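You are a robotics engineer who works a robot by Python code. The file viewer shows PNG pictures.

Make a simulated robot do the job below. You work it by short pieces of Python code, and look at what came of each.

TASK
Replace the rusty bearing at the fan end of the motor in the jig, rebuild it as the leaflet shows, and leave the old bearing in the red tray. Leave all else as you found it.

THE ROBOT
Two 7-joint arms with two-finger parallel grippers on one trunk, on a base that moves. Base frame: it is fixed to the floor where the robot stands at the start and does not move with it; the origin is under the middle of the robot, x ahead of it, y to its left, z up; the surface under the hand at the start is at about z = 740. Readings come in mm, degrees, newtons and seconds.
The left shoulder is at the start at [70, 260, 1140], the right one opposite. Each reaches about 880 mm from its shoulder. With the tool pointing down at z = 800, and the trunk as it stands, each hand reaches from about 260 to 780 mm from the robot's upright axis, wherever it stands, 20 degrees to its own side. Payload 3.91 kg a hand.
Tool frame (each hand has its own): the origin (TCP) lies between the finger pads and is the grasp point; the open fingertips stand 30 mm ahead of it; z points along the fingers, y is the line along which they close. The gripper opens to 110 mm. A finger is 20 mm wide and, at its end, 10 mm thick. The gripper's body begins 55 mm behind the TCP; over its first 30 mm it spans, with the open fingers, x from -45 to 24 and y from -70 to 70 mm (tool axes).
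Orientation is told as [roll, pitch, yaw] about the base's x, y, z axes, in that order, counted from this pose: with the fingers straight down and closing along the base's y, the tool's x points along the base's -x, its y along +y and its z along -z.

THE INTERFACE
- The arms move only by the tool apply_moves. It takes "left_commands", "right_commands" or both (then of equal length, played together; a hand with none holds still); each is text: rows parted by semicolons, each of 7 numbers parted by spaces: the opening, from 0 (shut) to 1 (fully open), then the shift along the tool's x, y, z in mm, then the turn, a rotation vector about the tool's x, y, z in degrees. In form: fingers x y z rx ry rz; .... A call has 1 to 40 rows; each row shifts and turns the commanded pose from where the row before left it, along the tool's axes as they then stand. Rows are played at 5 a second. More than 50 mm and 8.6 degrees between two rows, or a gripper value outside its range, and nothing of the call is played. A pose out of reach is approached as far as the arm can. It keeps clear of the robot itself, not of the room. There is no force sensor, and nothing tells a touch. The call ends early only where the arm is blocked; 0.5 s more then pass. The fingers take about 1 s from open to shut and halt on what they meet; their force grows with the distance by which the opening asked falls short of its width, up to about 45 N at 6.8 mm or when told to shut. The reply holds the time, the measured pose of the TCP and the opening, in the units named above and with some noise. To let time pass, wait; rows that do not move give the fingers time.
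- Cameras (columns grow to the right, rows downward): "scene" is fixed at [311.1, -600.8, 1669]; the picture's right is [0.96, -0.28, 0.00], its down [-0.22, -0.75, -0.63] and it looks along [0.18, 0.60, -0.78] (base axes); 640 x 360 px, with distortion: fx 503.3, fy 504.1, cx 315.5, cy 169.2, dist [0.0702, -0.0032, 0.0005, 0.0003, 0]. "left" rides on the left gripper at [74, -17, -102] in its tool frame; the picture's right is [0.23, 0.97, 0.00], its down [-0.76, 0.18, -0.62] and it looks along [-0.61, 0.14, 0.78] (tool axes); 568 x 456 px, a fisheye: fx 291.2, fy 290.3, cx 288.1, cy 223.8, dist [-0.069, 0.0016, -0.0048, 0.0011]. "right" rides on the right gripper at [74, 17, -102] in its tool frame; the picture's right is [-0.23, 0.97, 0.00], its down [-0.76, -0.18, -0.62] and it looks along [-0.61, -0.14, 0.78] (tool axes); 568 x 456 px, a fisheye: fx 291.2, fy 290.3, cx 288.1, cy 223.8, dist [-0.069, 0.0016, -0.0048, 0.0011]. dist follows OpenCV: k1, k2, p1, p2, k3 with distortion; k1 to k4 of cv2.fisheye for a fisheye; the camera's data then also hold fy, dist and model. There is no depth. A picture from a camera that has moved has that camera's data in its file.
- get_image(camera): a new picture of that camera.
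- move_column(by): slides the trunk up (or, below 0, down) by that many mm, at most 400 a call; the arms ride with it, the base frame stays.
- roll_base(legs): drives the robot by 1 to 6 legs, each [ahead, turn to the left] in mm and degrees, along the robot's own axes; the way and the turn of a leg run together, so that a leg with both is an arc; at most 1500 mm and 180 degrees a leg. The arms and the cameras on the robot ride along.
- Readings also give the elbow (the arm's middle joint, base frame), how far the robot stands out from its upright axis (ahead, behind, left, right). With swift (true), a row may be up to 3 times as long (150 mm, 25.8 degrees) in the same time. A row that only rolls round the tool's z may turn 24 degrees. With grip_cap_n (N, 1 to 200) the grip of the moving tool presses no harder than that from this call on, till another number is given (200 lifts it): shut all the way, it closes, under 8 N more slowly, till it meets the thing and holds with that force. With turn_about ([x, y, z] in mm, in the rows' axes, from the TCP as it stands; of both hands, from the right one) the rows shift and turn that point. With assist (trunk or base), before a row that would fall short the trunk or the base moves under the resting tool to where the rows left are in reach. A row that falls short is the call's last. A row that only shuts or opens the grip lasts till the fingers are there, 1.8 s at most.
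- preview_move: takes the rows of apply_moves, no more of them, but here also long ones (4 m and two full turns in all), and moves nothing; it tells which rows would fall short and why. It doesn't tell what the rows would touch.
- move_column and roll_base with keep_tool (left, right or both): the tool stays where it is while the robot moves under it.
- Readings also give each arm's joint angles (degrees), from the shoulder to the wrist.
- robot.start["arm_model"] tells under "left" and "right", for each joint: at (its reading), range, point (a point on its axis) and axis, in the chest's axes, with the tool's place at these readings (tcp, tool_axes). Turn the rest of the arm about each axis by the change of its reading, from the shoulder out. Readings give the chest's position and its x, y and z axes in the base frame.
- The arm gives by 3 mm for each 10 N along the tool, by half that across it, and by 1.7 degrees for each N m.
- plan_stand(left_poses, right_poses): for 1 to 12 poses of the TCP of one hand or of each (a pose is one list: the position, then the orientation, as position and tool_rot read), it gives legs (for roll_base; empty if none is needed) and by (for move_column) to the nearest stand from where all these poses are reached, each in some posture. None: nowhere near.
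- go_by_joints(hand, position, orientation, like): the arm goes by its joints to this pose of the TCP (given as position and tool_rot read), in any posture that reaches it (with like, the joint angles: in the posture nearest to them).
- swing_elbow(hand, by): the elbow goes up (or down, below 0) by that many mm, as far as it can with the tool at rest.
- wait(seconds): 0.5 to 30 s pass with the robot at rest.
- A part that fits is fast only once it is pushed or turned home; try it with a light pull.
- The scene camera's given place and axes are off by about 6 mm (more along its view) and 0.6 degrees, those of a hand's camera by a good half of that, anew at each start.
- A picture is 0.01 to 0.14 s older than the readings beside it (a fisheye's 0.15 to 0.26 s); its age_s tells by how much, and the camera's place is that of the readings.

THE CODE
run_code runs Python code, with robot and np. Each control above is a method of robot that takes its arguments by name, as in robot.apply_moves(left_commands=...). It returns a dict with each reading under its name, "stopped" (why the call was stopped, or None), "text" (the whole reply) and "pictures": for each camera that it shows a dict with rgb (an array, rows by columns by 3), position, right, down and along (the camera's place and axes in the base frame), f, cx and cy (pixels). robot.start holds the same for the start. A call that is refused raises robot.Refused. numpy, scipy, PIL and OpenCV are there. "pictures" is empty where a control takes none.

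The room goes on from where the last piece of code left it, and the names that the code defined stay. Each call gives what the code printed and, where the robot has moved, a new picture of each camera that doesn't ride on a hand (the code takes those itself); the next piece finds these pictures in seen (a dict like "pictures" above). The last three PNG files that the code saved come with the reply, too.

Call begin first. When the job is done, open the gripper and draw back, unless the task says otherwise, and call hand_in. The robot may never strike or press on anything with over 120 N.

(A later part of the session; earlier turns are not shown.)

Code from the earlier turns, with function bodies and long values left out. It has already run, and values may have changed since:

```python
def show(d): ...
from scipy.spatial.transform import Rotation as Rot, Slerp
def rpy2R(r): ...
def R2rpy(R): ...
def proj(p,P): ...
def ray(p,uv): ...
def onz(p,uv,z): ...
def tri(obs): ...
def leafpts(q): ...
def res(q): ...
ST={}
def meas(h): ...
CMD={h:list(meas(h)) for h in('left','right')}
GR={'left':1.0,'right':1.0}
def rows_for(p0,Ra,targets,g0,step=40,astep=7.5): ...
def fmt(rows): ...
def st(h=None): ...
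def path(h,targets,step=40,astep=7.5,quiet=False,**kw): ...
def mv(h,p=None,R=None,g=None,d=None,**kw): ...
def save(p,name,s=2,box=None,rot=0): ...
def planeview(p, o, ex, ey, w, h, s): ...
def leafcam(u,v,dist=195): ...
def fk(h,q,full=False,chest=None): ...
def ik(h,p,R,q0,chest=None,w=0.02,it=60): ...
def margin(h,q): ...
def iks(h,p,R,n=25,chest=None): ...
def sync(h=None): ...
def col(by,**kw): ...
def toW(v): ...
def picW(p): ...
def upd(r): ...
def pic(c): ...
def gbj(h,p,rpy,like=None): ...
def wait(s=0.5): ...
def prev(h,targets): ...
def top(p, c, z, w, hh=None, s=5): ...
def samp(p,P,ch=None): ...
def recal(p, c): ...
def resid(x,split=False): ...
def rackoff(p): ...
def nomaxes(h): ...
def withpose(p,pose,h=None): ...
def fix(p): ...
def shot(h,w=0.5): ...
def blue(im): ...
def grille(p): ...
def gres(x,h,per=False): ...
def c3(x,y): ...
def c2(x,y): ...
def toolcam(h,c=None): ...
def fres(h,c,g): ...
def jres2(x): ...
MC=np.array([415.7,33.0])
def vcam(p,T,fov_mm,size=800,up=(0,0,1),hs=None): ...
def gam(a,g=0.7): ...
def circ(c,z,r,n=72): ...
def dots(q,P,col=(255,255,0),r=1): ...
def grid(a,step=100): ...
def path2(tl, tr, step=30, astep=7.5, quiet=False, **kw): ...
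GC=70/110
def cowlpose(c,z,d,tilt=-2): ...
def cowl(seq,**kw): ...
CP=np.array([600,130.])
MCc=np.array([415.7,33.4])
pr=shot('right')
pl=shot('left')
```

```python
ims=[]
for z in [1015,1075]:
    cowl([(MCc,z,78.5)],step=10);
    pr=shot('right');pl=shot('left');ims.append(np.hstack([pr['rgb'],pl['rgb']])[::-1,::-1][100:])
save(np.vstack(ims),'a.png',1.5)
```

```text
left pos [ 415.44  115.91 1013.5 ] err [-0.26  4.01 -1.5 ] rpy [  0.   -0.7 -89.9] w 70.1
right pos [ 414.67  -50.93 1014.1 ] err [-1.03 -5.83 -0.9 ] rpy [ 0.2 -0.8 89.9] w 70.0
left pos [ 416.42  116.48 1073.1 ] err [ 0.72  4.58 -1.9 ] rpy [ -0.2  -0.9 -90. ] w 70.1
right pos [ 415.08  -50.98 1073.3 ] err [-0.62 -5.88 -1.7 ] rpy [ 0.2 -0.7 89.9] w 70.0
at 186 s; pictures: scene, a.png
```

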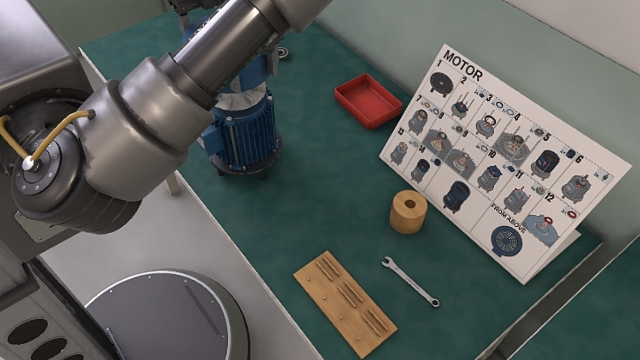

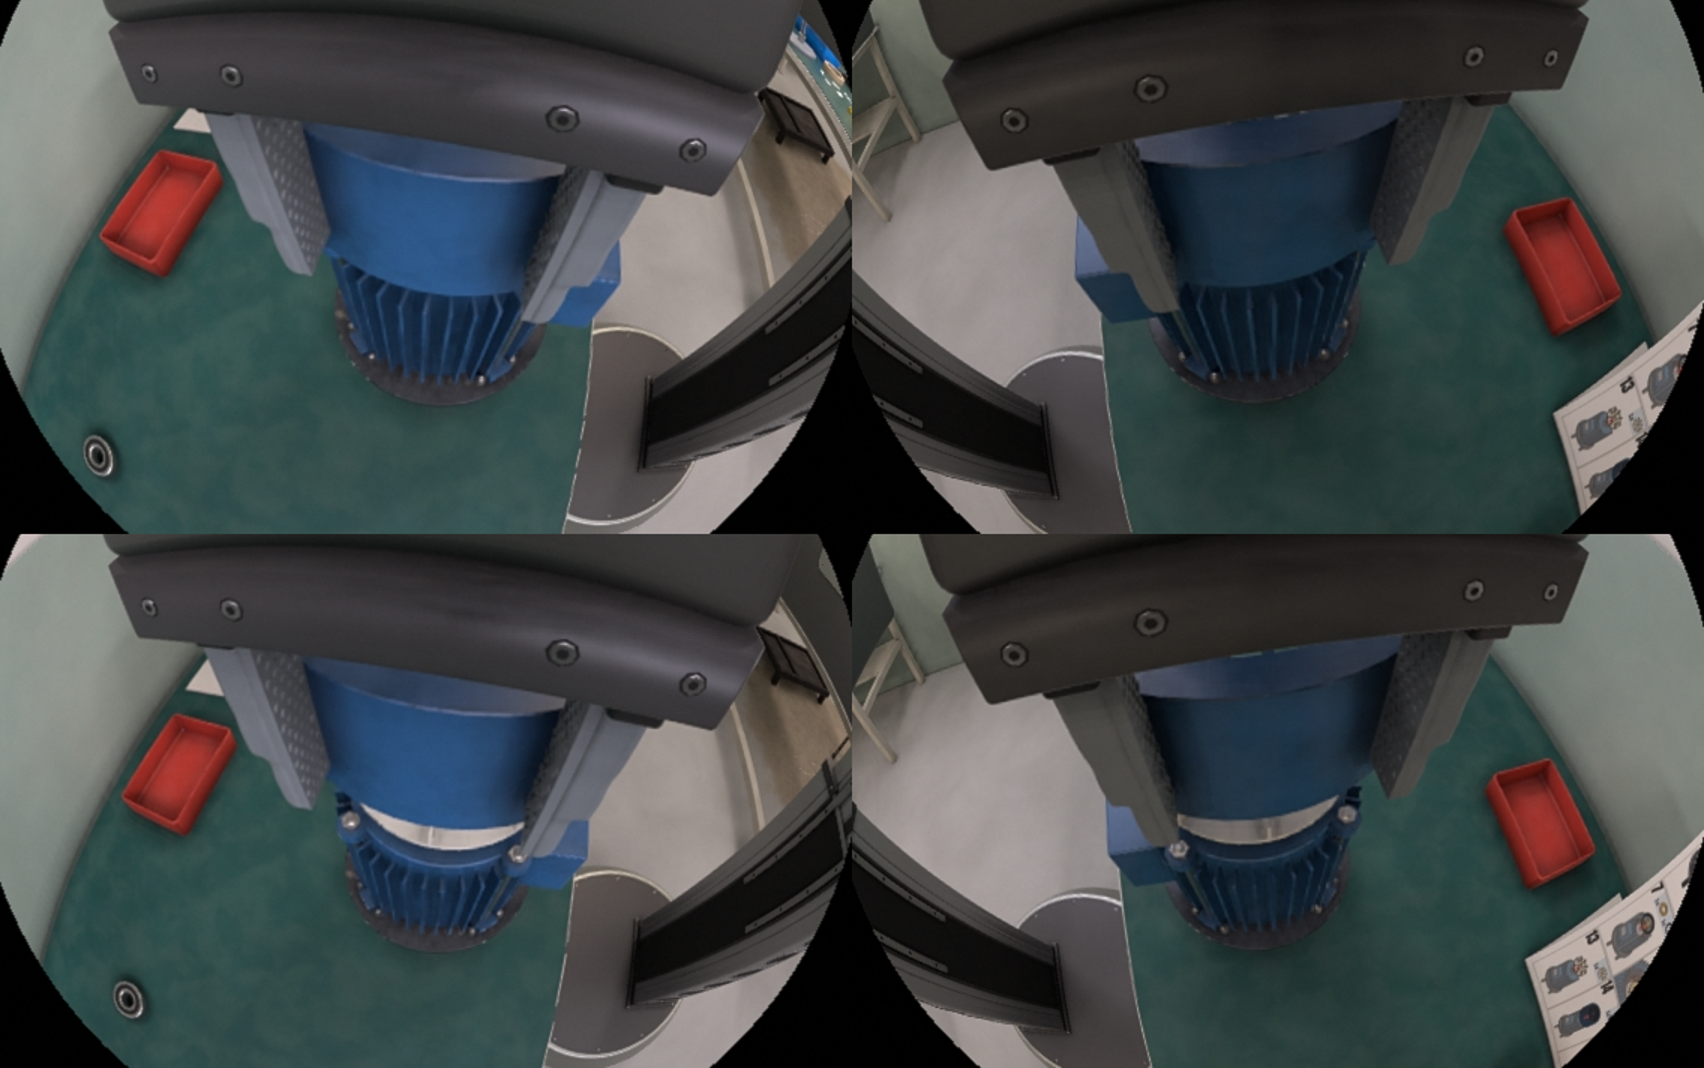

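```python
CP=np.array([605,135.])
cowl([(CP,1075,78.5),(CP,800,78.5)],step=14);
for z in [792,789,787,785,783.5]:
    print(z);cowl([(CP,z,78.5)]);
pr=shot('right');pl=shot('left')
save(np.hstack([pr['rgb'],pl['rgb']]),'a.png',1.5,rot=180)
```

```text
left pos [603.7  217.33 798.2 ] err [-1.3   3.83 -1.8 ] rpy [ -0.2  -1.3 -90.1] w 70.5
right pos [603.26  49.71 800.1 ] err [-1.74 -6.79  0.1 ] rpy [-0.  -1.6 89.8] w 70.1
792
left pos [603.62 218.22 792.3 ] err [-1.38  4.72  0.3 ] rpy [ -0.3  -2.  -90.4] w 70.4
right pos [602.49  48.84 799.2 ] err [-2.51 -7.66  7.2 ] rpy [-0.1 -1.5 89.6] w 70.1
789
left pos [603.36 217.03 788.1 ] err [-1.64  3.53 -0.9 ] rpy [ -0.1  -2.2 -90.5] w 70.4
right pos [602.43  48.43 796.8 ] err [-2.57 -8.07  7.8 ] rpy [ 0.  -1.5 89.7] w 70.1
787
left pos [602.8  217.79 786.7 ] err [-2.2   4.29 -0.3 ] rpy [ -0.1  -2.2 -90.5] w 70.4
right pos [602.52  48.93 793.8 ] err [-2.48 -7.57  6.8 ] rpy [ 0.  -1.5 89.7] w 70.1
785
left pos [602.81 217.25 785.  ] err [-2.19  3.75  0.  ] rpy [ -0.1  -2.2 -90.5] w 70.4
right pos [602.3   48.91 792.6 ] err [-2.7  -7.59  7.6 ] rpy [ 0.  -1.5 89.6] w 70.1
783.5
left pos [604.23 217.87 784.3 ] err [-0.77  4.37  0.8 ] rpy [ -0.1  -2.2 -90.5] w 70.3
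right pos [601.24  49.22 792.5 ] err [-3.76 -7.28  9.  ] rpy [-0.1 -1.6 89.6] w 70.0
at 198 s; pictures: scene, a.png
```

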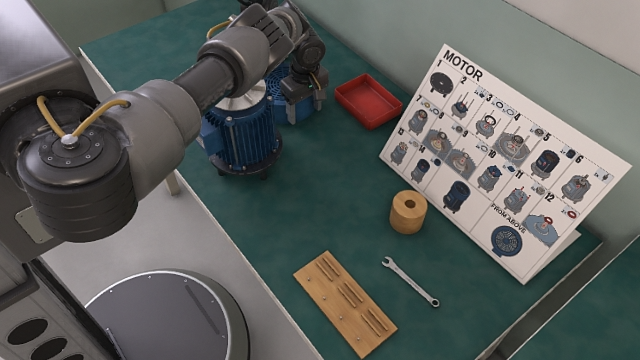

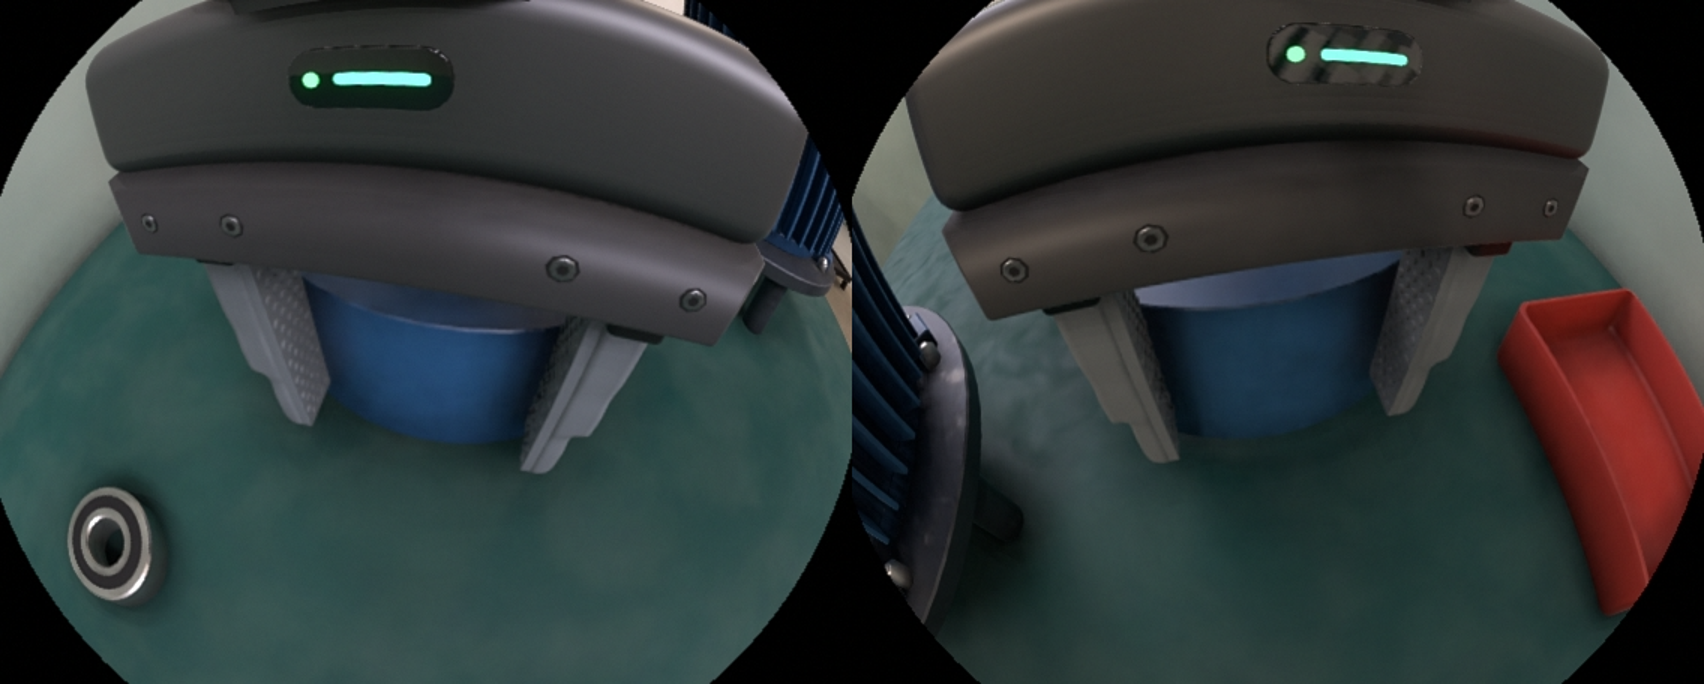

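```python
st();print(ST['chest position'],ST['right_elbow'],ST['left_elbow'])
p_,R_,pts,axs=fk('right',ST['right_joint angles'],True);print(pts)
sc_=pic('scene');save(sc_,'a.png',4,box=(160,0,400,200))
print(ST['text'])
```

```text
left [604.2  217.77 784.3 ] [ -0.1  -2.2 -90.5] w 70.5 j [85.5, 14.1, -127.9, 64.3, -50.7, 13.1, 54.9] t 198.1
right [601.24  49.22 792.4 ] [ 0.  -1.6 89.4] w 70.0 j [81.5, -23.7, -146.5, 33.6, -45.3, 36.0, 78.1] t 198.1
[   0.93    0.17 1230.9 ] [ 399.97  -84.79 1151.4 ] [ 437.91  332.12 1183.7 ]
[[  73.05 -186.96 1230.92]
 [  73.95 -259.36 1230.92]
 [ 176.18 -212.38 1215.49]
 [ 403.93  -87.41 1155.06]
 [ 557.62   50.93 1045.33]
 [ 602.31   42.99  982.5 ]
 [ 602.42   44.49  927.52]]
time_s: 198.1
left_position: [481.6, 424.9, 784.3]
left_tool_rot: [-0.1, -2.2, -68.9]
left_width: 70.5
left_joint angles: [85.5, 14.1, -127.9, 64.3, -50.7, 13.1, 54.9]
left_elbow: [284.9, 470.0, 1183.7]
right_position: [540.9, 267.1, 792.4]
right_tool_rot: [0.0, -1.6, 111.0]
right_width: 70.0
right_joint angles: [81.5, -23.7, -146.5, 33.6, -45.3, 36.0, 78.1]
right_elbow: [403.1, 68.4, 1151.4]
trunk travel left (down, up): [-743.0, 197.0]
robot x, y, heading: [-2.2, 0.4, 22.2]
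stands out: [663.0, 284.0, 413.0, 335.0]
chest position: [0.8, 0.5, 1230.9]
chest axes: [[0.9252, 0.3796, -0.0003], [-0.3796, 0.9252, -0.0002], [0.0002, 0.0003, 1.0]]
at 198 s; pictures: a.png
```

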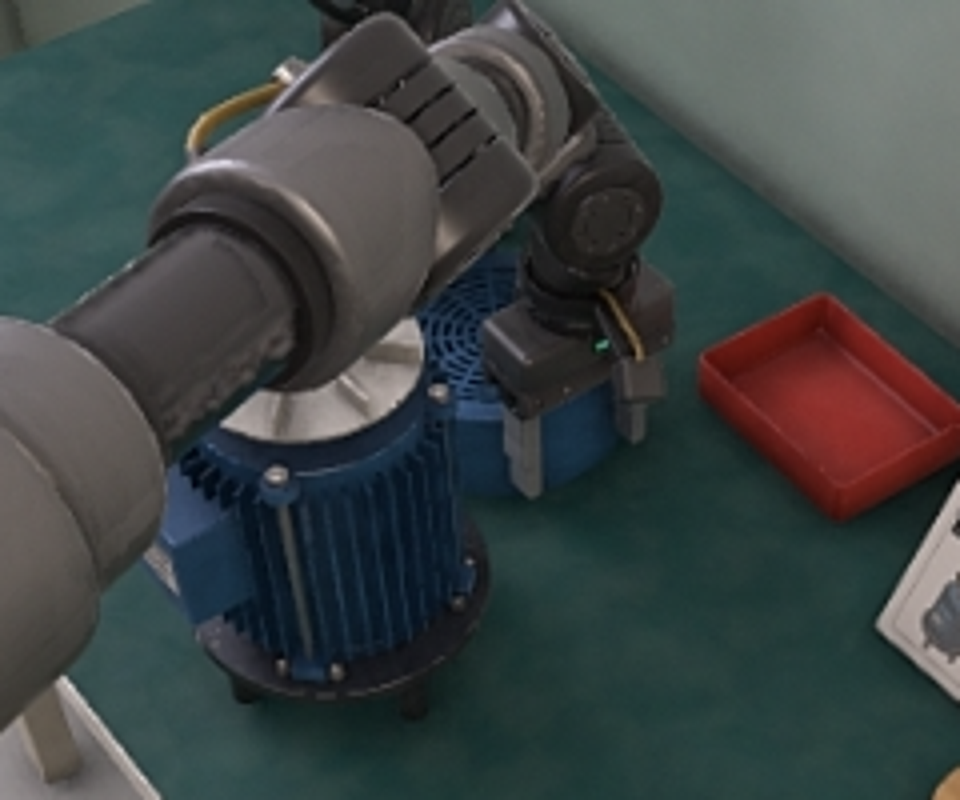

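```python
cowl([(CP,805,78.5)],step=8);
CP=np.array([605,92.])
cowl([(CP,805,78.5)],step=10);st()
for z in [793,790,787,785]:
    print(z);cowl([(CP,z,78.5)]);
st()
pr=shot('right');pl=shot('left')
save(np.hstack([pr['rgb'],pl['rgb']]),'a.png',1.5,rot=180)
```

```text
left pos [604.03 218.7  805.6 ] err [-0.97  5.2   0.6 ] rpy [ -0.2  -2.  -90.4] w 70.5
right pos [602.6   48.58 812.4 ] err [-2.4  -7.92  7.4 ] rpy [-0.1 -1.5 89.7] w 70.0
left pos [602.51 174.67 805.9 ] err [-2.49  4.17  0.9 ] rpy [ -0.2  -1.9 -90.4] w 70.5
right pos [602.13   6.93 811.8 ] err [-2.87 -6.57  6.8 ] rpy [-0.1 -1.5 89.7] w 70.1
left [602.51 174.67 805.9 ] [ -0.2  -1.9 -90.4] w 70.5 j [86.8, 10.3, -125.3, 64.9, -54.1, 12.7, 58.4] t 200.8
right [602.13   6.93 811.8 ] [-0.1 -1.5 89.7] w 70.1 j [85.4, -13.9, -131.6, 46.2, -53.9, 23.4, 70.7] t 200.8
793
left pos [604.52 174.3  793.2 ] err [-0.48  3.8   0.2 ] rpy [ -0.2  -2.  -90.5] w 70.5
right pos [604.29   6.4  800.2 ] err [-0.71 -7.1   7.2 ] rpy [ 0.  -1.5 89.7] w 70.1
790
left pos [604.99 175.51 790.5 ] err [-0.01  5.01  0.5 ] rpy [ -0.1  -2.  -90.4] w 70.5
right pos [602.84   6.   796.8 ] err [-2.16 -7.5   6.8 ] rpy [ 0.  -1.5 89.8] w 70.1
787
left pos [604.33 174.38 787.6 ] err [-0.67  3.88  0.6 ] rpy [ -0.3  -2.  -90.5] w 70.5
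right pos [602.81   5.37 795.4 ] err [-2.19 -8.13  8.4 ] rpy [-0.1 -1.5 89.7] w 70.1
785
left pos [604.07 174.8  785.8 ] err [-0.93  4.3   0.8 ] rpy [ -0.4  -2.  -90.5] w 70.5
right pos [603.66   6.43 793.6 ] err [-1.34 -7.07  8.6 ] rpy [-0.1 -1.5 89.7] w 70.1
left [604.07 174.8  785.8 ] [ -0.4  -2.  -90.5] w 70.5 j [84.7, 9.4, -125.9, 62.0, -52.9, 12.6, 57.2] t 203.5
right [603.66   6.43 793.6 ] [-0.1 -1.5 89.7] w 70.1 j [81.3, -14.9, -128.9, 39.5, -56.9, 21.8, 65.1] t 203.5
at 204 s; pictures: scene, a.png
```

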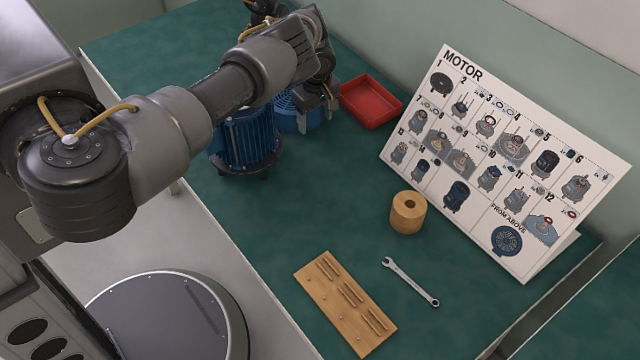

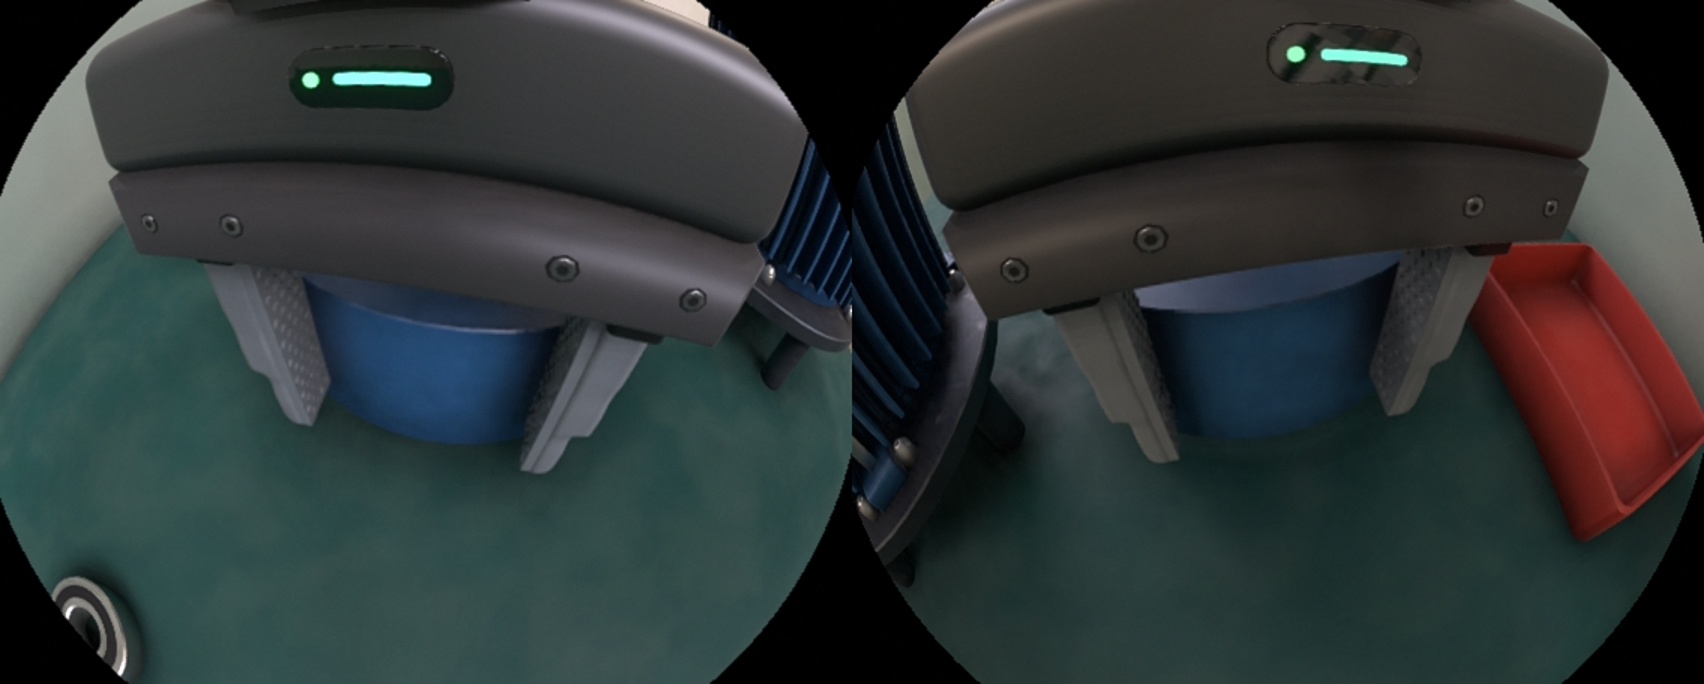

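```python
CMD['right'][0]=CMD['right'][0]+[-1,-1.5,8.5];CMD['left'][0]=CMD['left'][0]+[-0.5,-1,1.8]
CP=np.array([604.3,90.8])
for z in [787,784.5,782]:
    print(z);cowl([(CP,z,78.5)]);
cowl([(CP,782,84)],step=2);cowl([(CP,782,96)],step=6);
pr=shot('right');pl=shot('left')
save(np.hstack([pr['rgb'],pl['rgb']]),'a.png',1.5,rot=180)
```

```text
787
left pos [603.57 173.82 783.9 ] err [-0.73  4.52 -3.1 ] rpy [ -0.2  -1.5 -90.1] w 70.4
right pos [604.49   7.18 785.9 ] err [ 0.19 -5.12 -1.1 ] rpy [ 0.1 -1.5 89.6] w 70.0
784.5
left pos [604.48 175.29 782.9 ] err [ 0.18  5.99 -1.6 ] rpy [ -0.2  -1.4 -90. ] w 70.5
right pos [603.69   7.06 784.6 ] err [-0.61 -5.24  0.1 ] rpy [ 0.1 -1.5 89.7] w 70.0
782
left pos [604.01 174.39 781.6 ] err [-0.29  5.09 -0.4 ] rpy [ -0.2  -1.5 -90. ] w 70.4
right pos [603.56   7.01 784.4 ] err [-0.74 -5.29  2.4 ] rpy [-0.4 -1.6 89.7] w 70.1
left pos [606.35 174.87 779.1 ] err [ 2.05  0.07 -2.9 ] rpy [ -0.2  -2.  -90. ] w 69.8
right pos [601.9    4.98 781.8 ] err [-2.4  -1.82 -0.2 ] rpy [ 0.  -2.2 90.2] w 69.4
left pos [605.58 188.4  780.  ] err [ 1.28  1.6  -2.  ] rpy [ -0.1  -2.1 -90. ] w 69.7
right pos [601.36  -5.89 782.  ] err [-2.94 -0.69  0.  ] rpy [ 0.1 -2.2 90.3] w 69.3
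at 209 s; pictures: scene, a.png
```

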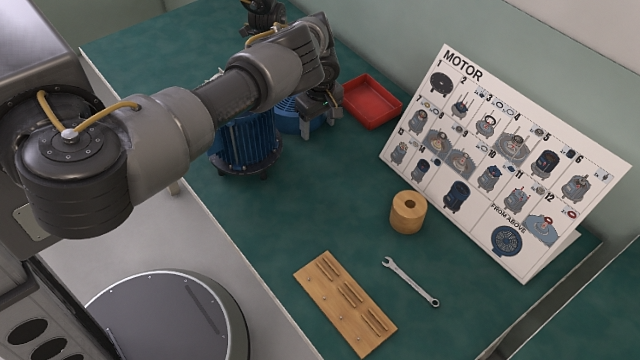

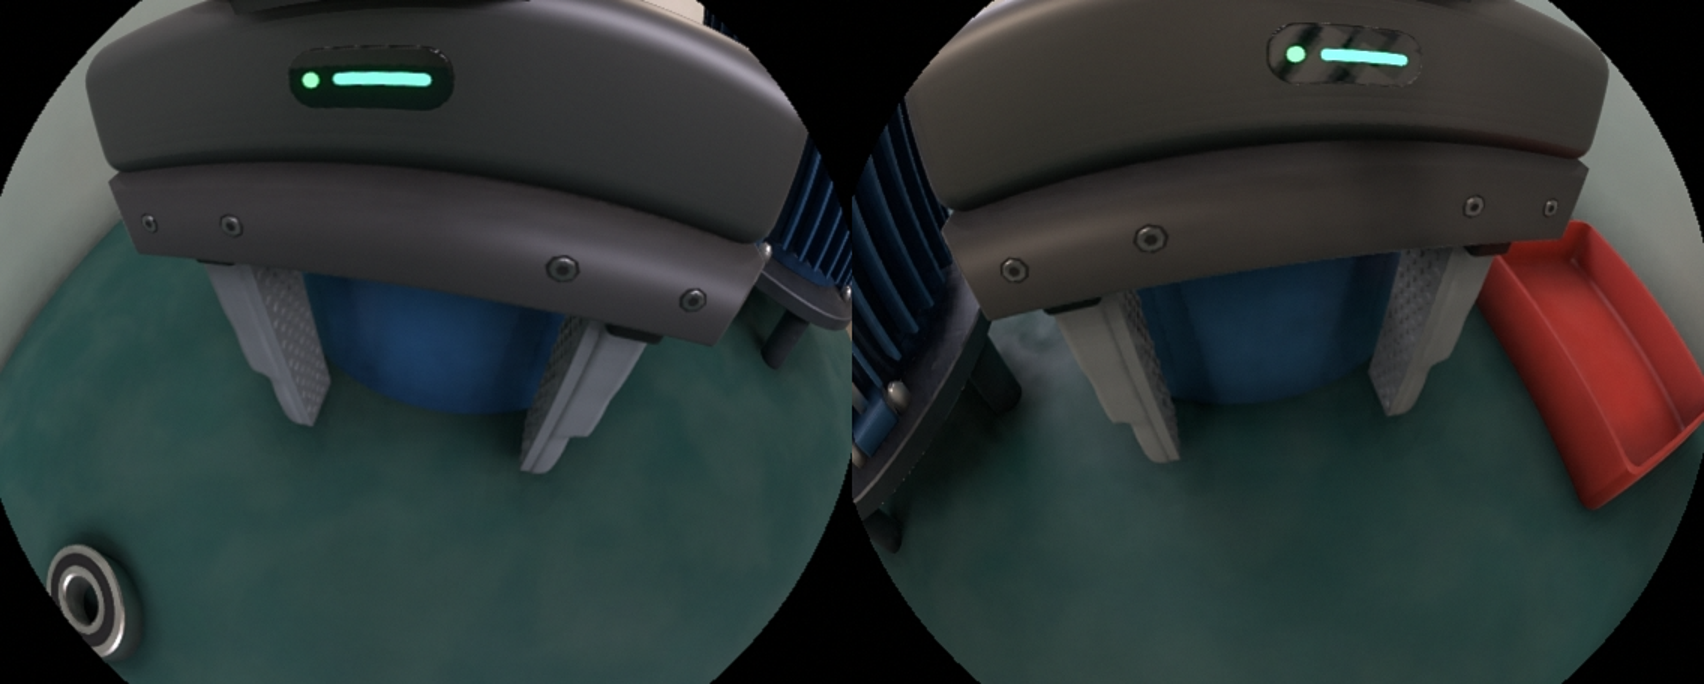

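```python
_upd=upd
def upd(r):
    _upd(r)
    ex=[l for l in r['text'].split('\n') if l.strip() and not any(l.startswith(k) for k in('time_s','left_','right_','trunk travel','robot x','stands out','chest '))]
    if ex: print('NOTE:',ex)
    return r
cowl([(CP,900,110),([560,40],1080,200,0)]);
def rezero(h,p=None,R=None):
    p=CMD[h][0]+[0,0,2] if p is None else p
    gbj(h,p,CMD[h][1] if R is None else R,like=ST[h+'_joint angles'])
rezero('left',[480,280,1080],[0,0,-90]);rezero('right',[450,-100,1080],[0,0,90])
mv('right',[416,20,1070],[0,0,90],g=1)
F1=shot('right');save(F1,'a.png');save(grid(top(F1,MC,975,190,190,5)),'b.png',1)
```

```text
NOTE: ["left joints allow a turn about the tool's z of: [240.0, -110.0]", "right joints allow a turn about the tool's z of: [100.0, -250.0]"]
left pos [ 560.41  239.74 1078.5 ] err [ 0.41 -0.26 -1.5 ] rpy [ -0.1   0.1 -90. ] w 69.7
right pos [ 557.61 -163.66 1078.7 ] err [-2.39 -3.66 -1.3 ] rpy [ 0.1 -0.3 90.1] w 69.3
left [ 479.75  278.88 1079.8 ] [ -0.1   0.1 -90. ] w 69.7 j [125.9, 35.2, -124.0, 115.0, -67.5, 21.2, 74.6] t 214.2
right [ 448.96 -100.96 1079.6 ] [ 0.1 -0.3 90.1] w 69.3 j [120.0, 15.5, -109.9, 116.2, -66.6, 21.0, 100.6] t 216.2
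NOTE: ["right joints allow a turn about the tool's z of: [60.0, -290.0]"]
right pos [ 416.16   21.3  1070.8 ] err [0.16 1.3  0.8 ] rpy [ 0.   0.1 90. ] w 109.6 t 217.6
at 218 s; pictures: scene, a.png, b.png
```

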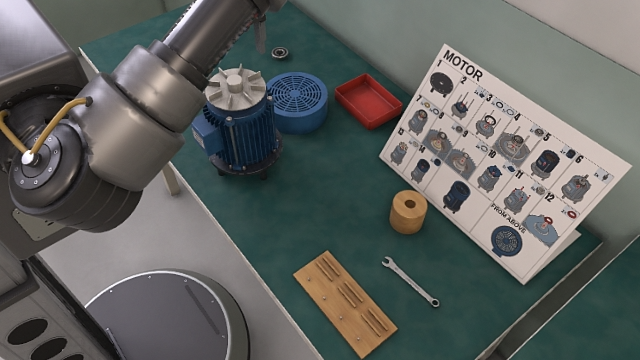

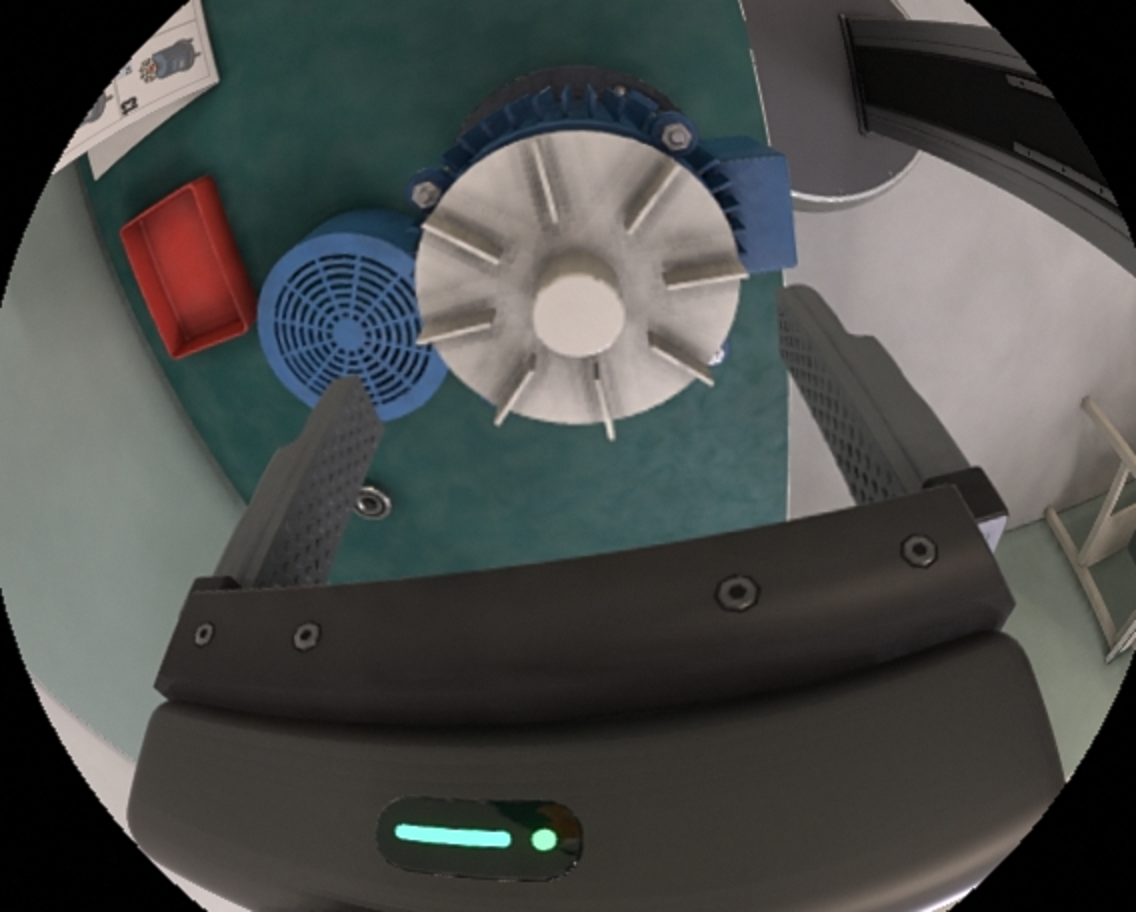

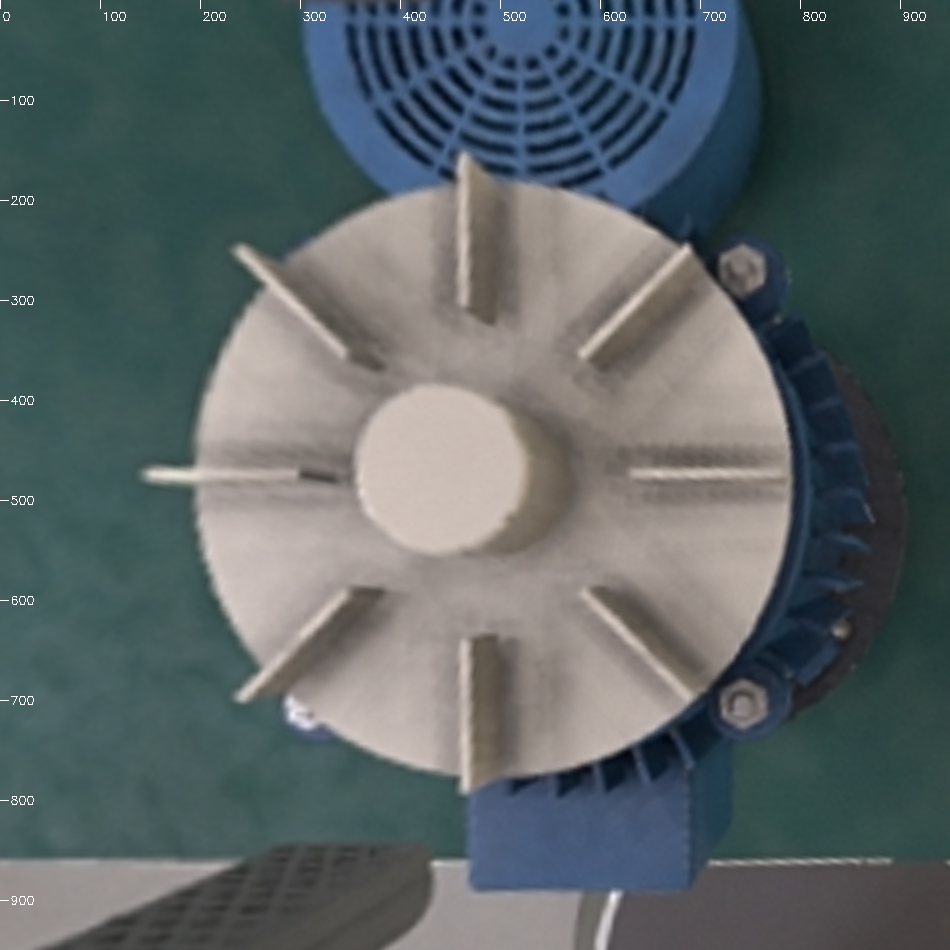

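```python
def upd(r):
    _upd(r)
    ex=[l for l in r['text'].split('\n') if l.strip() and not any(l.startswith(k) for k in('time_s','left_','right_','trunk travel','robot x','stands out','chest ','left joints allow','right joints allow'))]
    if ex: print('NOTE:',ex)
    return r
FV=[F1]
for P,rp in [([420,33,1060],[0,0,180]),([416,40,1060],[0,0,270])]:
    mv('right',P,rp);FV.append(shot('right'))
mv('right',[416,0,1080],[0,0,90]);mv('right',[416,-80,1080],[0,0,90])
mv('left',[416,200,1020],[0,-45,-90],g=1);mv('left',[416,165,975],[0,-65,-90]);SV=shot('left')
q=vcam(SV,[*MC,960],190,1000,hs=600)
for z in range(940,1000,10): dots(q,[[MC[0],MC[1],z]],(255,0,0),2)
save(grid(gam(q['rgb'])),'a.png',1)
save(np.hstack([grid(top(p,MC,990,150,150,4)) for p in FV]),'b.png',1)
```

```text
right pos [ 417.88   34.06 1061.3 ] err [-2.12  1.06  1.3 ] rpy [ -0.1  -0.1 180. ] w 109.6 t 221.0
right pos [ 416.4    39.81 1061.5 ] err [ 0.4  -0.19  1.5 ] rpy [  0.   -0.3 -90. ] w 109.6 t 224.4
right pos [ 414.18    0.25 1080.1 ] err [-1.82  0.25  0.1 ] rpy [-0.4  0.1 89.9] w 109.6 t 230.1
right pos [ 414.27  -79.92 1080.7 ] err [-1.73  0.08  0.7 ] rpy [-0.3  0.  90. ] w 109.6 t 231.0
left pos [ 414.77  200.06 1020.  ] err [-1.23  0.06  0.  ] rpy [ -0.2 -44.9 -89.9] w 110.0 t 232.9
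left pos [416.31 165.36 975.5 ] err [0.31 0.36 0.5 ] rpy [ -0.6 -64.9 -89.9] w 110.0 t 233.9
at 234 s; pictures: scene, a.png, b.png
```

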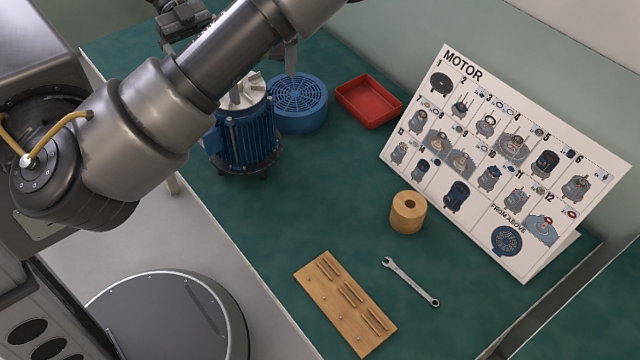

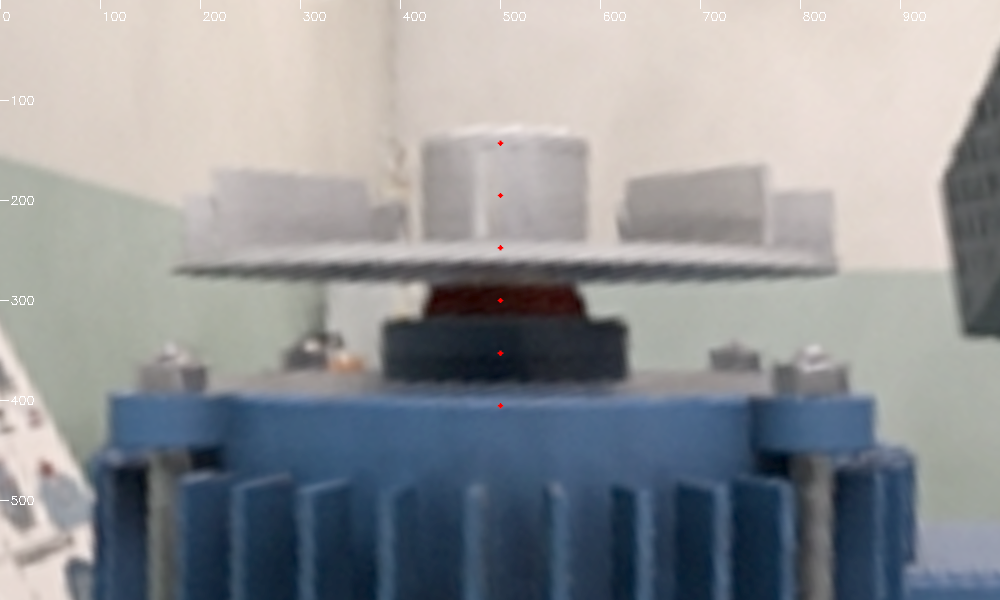

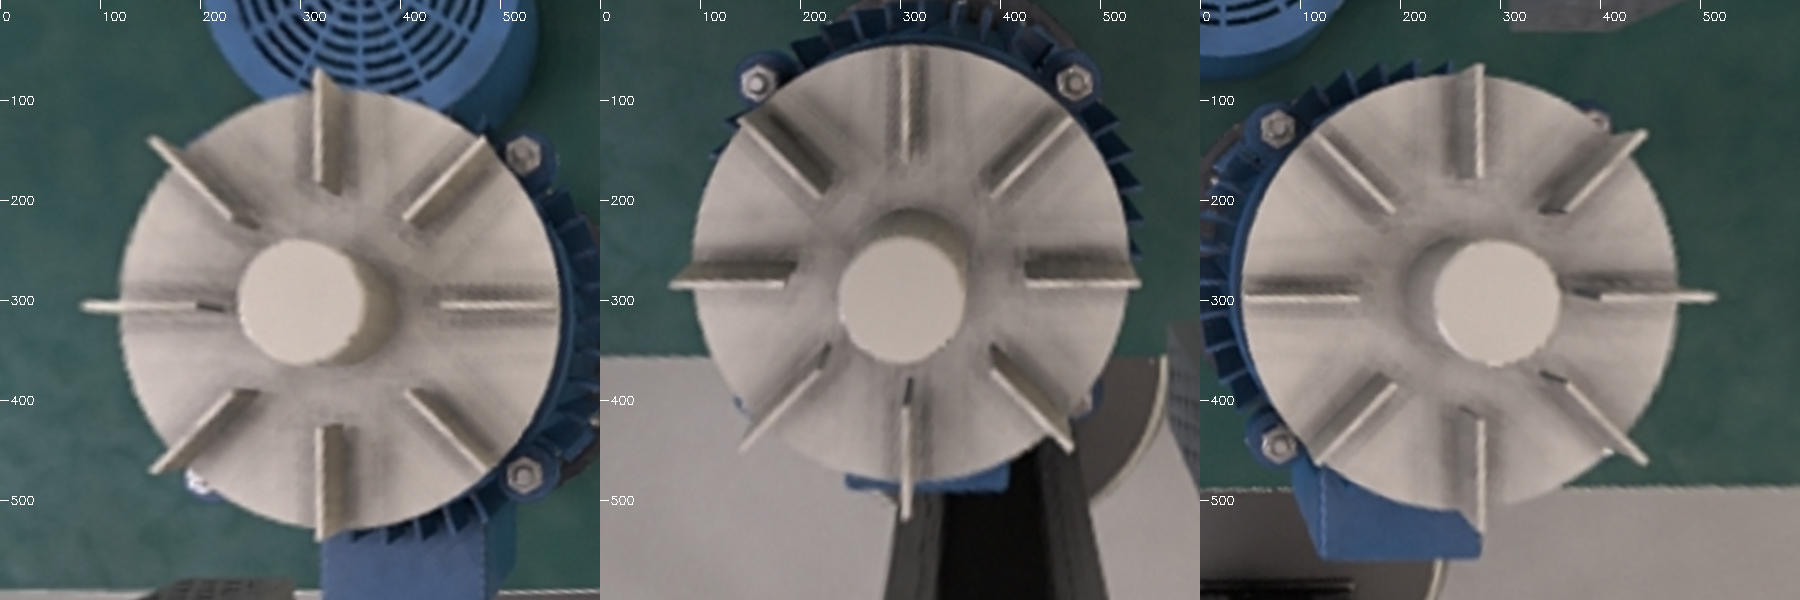

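```python
MC=np.array([415.4,33.0])
def tip(c,z): return np.array([c[0],c[1],z+30.])
def side(T=None,fov=150,name=None,hs=500,size=900,h='left',w=0.5):
    p=shot(h,w);q=vcam(p,[*MC,965] if T is None else T,fov,size,hs=hs);q['src']=p
    q['rgb']=gam(q['rgb'],0.8)
    if name: save(grid(q['rgb']),name,1)
    return q
mv('right',tip(MC,1010),[0,0,112.5],g=44/110)
mv('right',tip(MC,973),step=10)
a=side()
mv('right',g=0)
b=side()
for z in [975,978,981]:
    mv('right',tip(MC,z))
c=side()
save(np.vstack([a['rgb'],b['rgb'],c['rgb']]),'a.png',1)
```

```text
right pos [ 413.88   33.17 1039.8 ] err [-1.52  0.17 -0.2 ] rpy [ -0.2   0.  112.4] w 43.8 t 235.7
right pos [ 415.23   32.53 1003.  ] err [-0.17 -0.47  0.  ] rpy [ -0.3   0.  112.3] w 43.8 t 236.9
right pos [ 415.07   32.38 1003.1 ] err [-0.33 -0.62  0.1 ] rpy [ -0.3  -0.1 112.3] w 31.1 t 238.5
right pos [ 415.33   32.49 1003.1 ] err [-0.07 -0.51 -1.9 ] rpy [ -0.2  -0.  112.3] w 31.1 t 239.4
right pos [ 414.14   32.75 1008.9 ] err [-1.26 -0.25  0.9 ] rpy [ -0.3   0.  112.3] w 31.1 t 240.1
right pos [ 415.79   33.38 1011.1 ] err [0.39 0.38 0.1 ] rpy [ -0.2  -0.  112.3] w 31.1 t 240.7
at 241 s; pictures: scene, a.png
```

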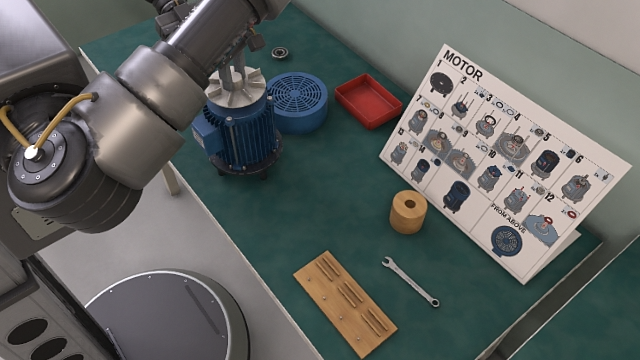

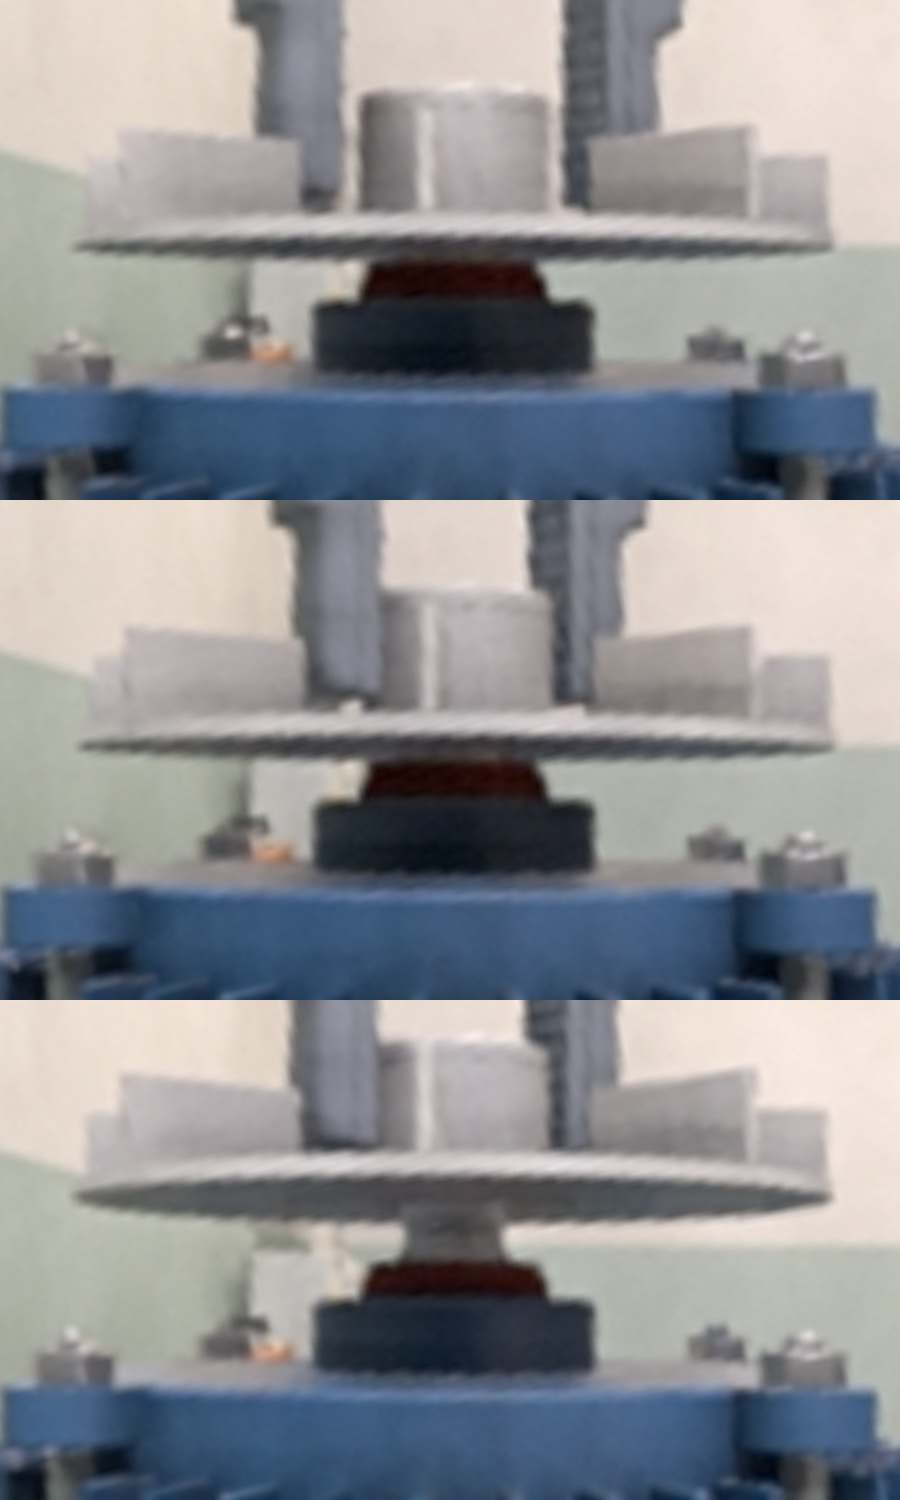

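```python
mv('right',tip(MC,1030),step=8)
a=side([*MC,990],fov=150,hs=700,name='a.png')
FANP=np.array([590,-140.])
mv('right',tip(FANP,1030),step=30)
mv('right',tip(FANP,760),step=30)
for z in [750,748,746.5,745]:
    mv('right',tip(FANP,z))
```

```text
right pos [ 414.62   33.42 1060.  ] err [-0.78  0.42  0.  ] rpy [ -0.2  -0.  112.3] w 31.1 t 243.0
right pos [ 589.32 -139.54 1060.3 ] err [-0.68  0.46  0.3 ] rpy [ -0.2  -0.  112.3] w 31.1 t 245.9
right pos [ 589.13 -139.47  788.6 ] err [-0.87  0.53 -1.4 ] rpy [ -0.2  -0.  112.3] w 31.1 t 248.3
right pos [ 589.05 -138.58  779.5 ] err [-0.95  1.42 -0.5 ] rpy [ -0.2  -0.  112.3] w 31.1 t 248.8
right pos [ 588.96 -139.62  778.2 ] err [-1.04  0.38  0.2 ] rpy [ -0.1   0.  112.3] w 31.1 t 249.3
right pos [ 589.11 -139.24  778.2 ] err [-0.89  0.76  1.7 ] rpy [ -0.2  -0.  112.3] w 31.1 t 249.5
right pos [ 589.11 -139.24  778.2 ] err [-0.89  0.76  3.2 ] rpy [ -0.2  -0.  112.3] w 31.1 t 249.9
at 250 s; pictures: scene, a.png
```

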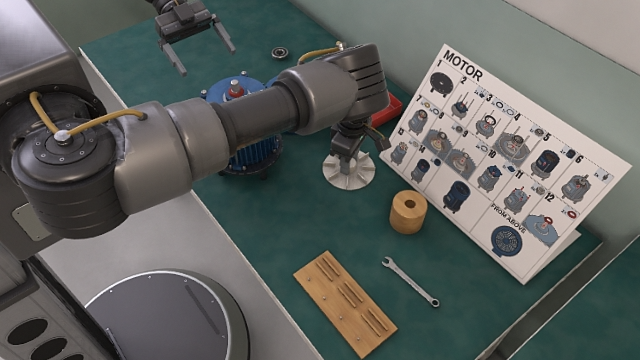

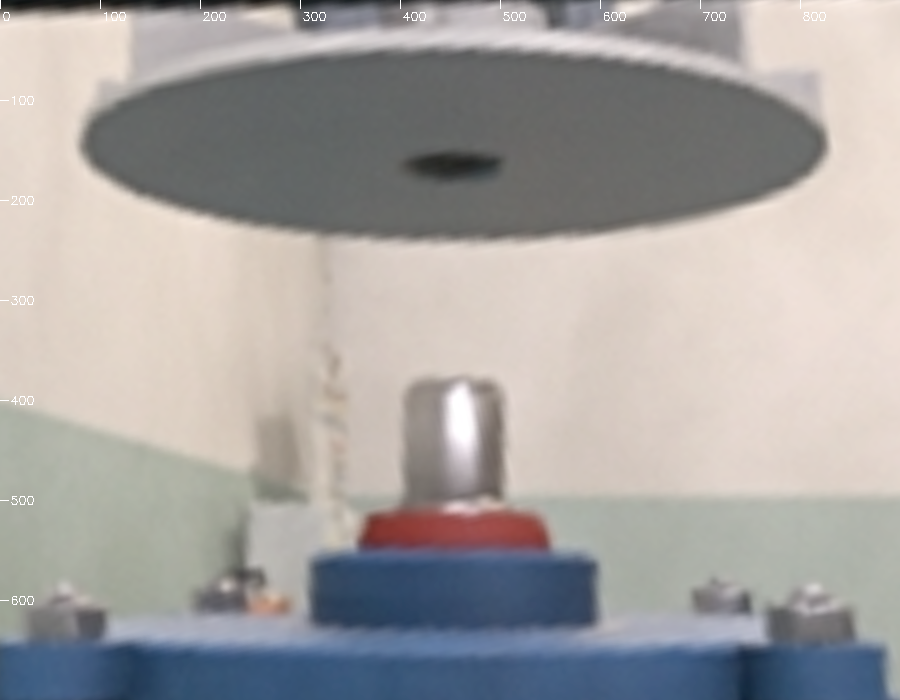

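```python
mv('right',tip(FANP,748),quiet=True)
mv('right',g=44/110)
mv('right',tip(FANP,1000),step=40)
mv('right',tip([416,25],1000),[0,0,90],g=1)
SH=[shot('right')]
for P,rp in [([416,33],[0,0,180]),([416,38],[0,0,270])]:
    mv('right',tip(P,1000),rp);SH.append(shot('right'))
save(np.hstack([grid(top(p,MC,949,160,160,4)) for p in SH]),'a.png',1)
save(np.hstack([grid(top(p,MC,985,60,60,10)) for p in SH]),'b.png',1)
```

```text
right pos [ 588.67 -139.82  777.9 ] err [-1.33  0.18 -0.1 ] rpy [ -0.1   0.  112.3] w 43.8 t 251.0
right pos [ 590.48 -139.04 1029.8 ] err [ 0.48  0.96 -0.2 ] rpy [ -0.2  -0.  112.3] w 43.8 t 253.0
right pos [ 416.     25.77 1029.8 ] err [-0.    0.77 -0.2 ] rpy [-0.1 -0.1 89.9] w 109.9 t 254.7
right pos [ 416.31   33.07 1031.3 ] err [0.31 0.07 1.3 ] rpy [  0.2  -0.1 179.9] w 109.9 t 258.4
right pos [ 416.92   39.5  1029.  ] err [ 0.92  1.5  -1.  ] rpy [ -0.1  -0.1 -90. ] w 109.9 t 261.8
at 262 s; pictures: scene, a.png, b.png
```

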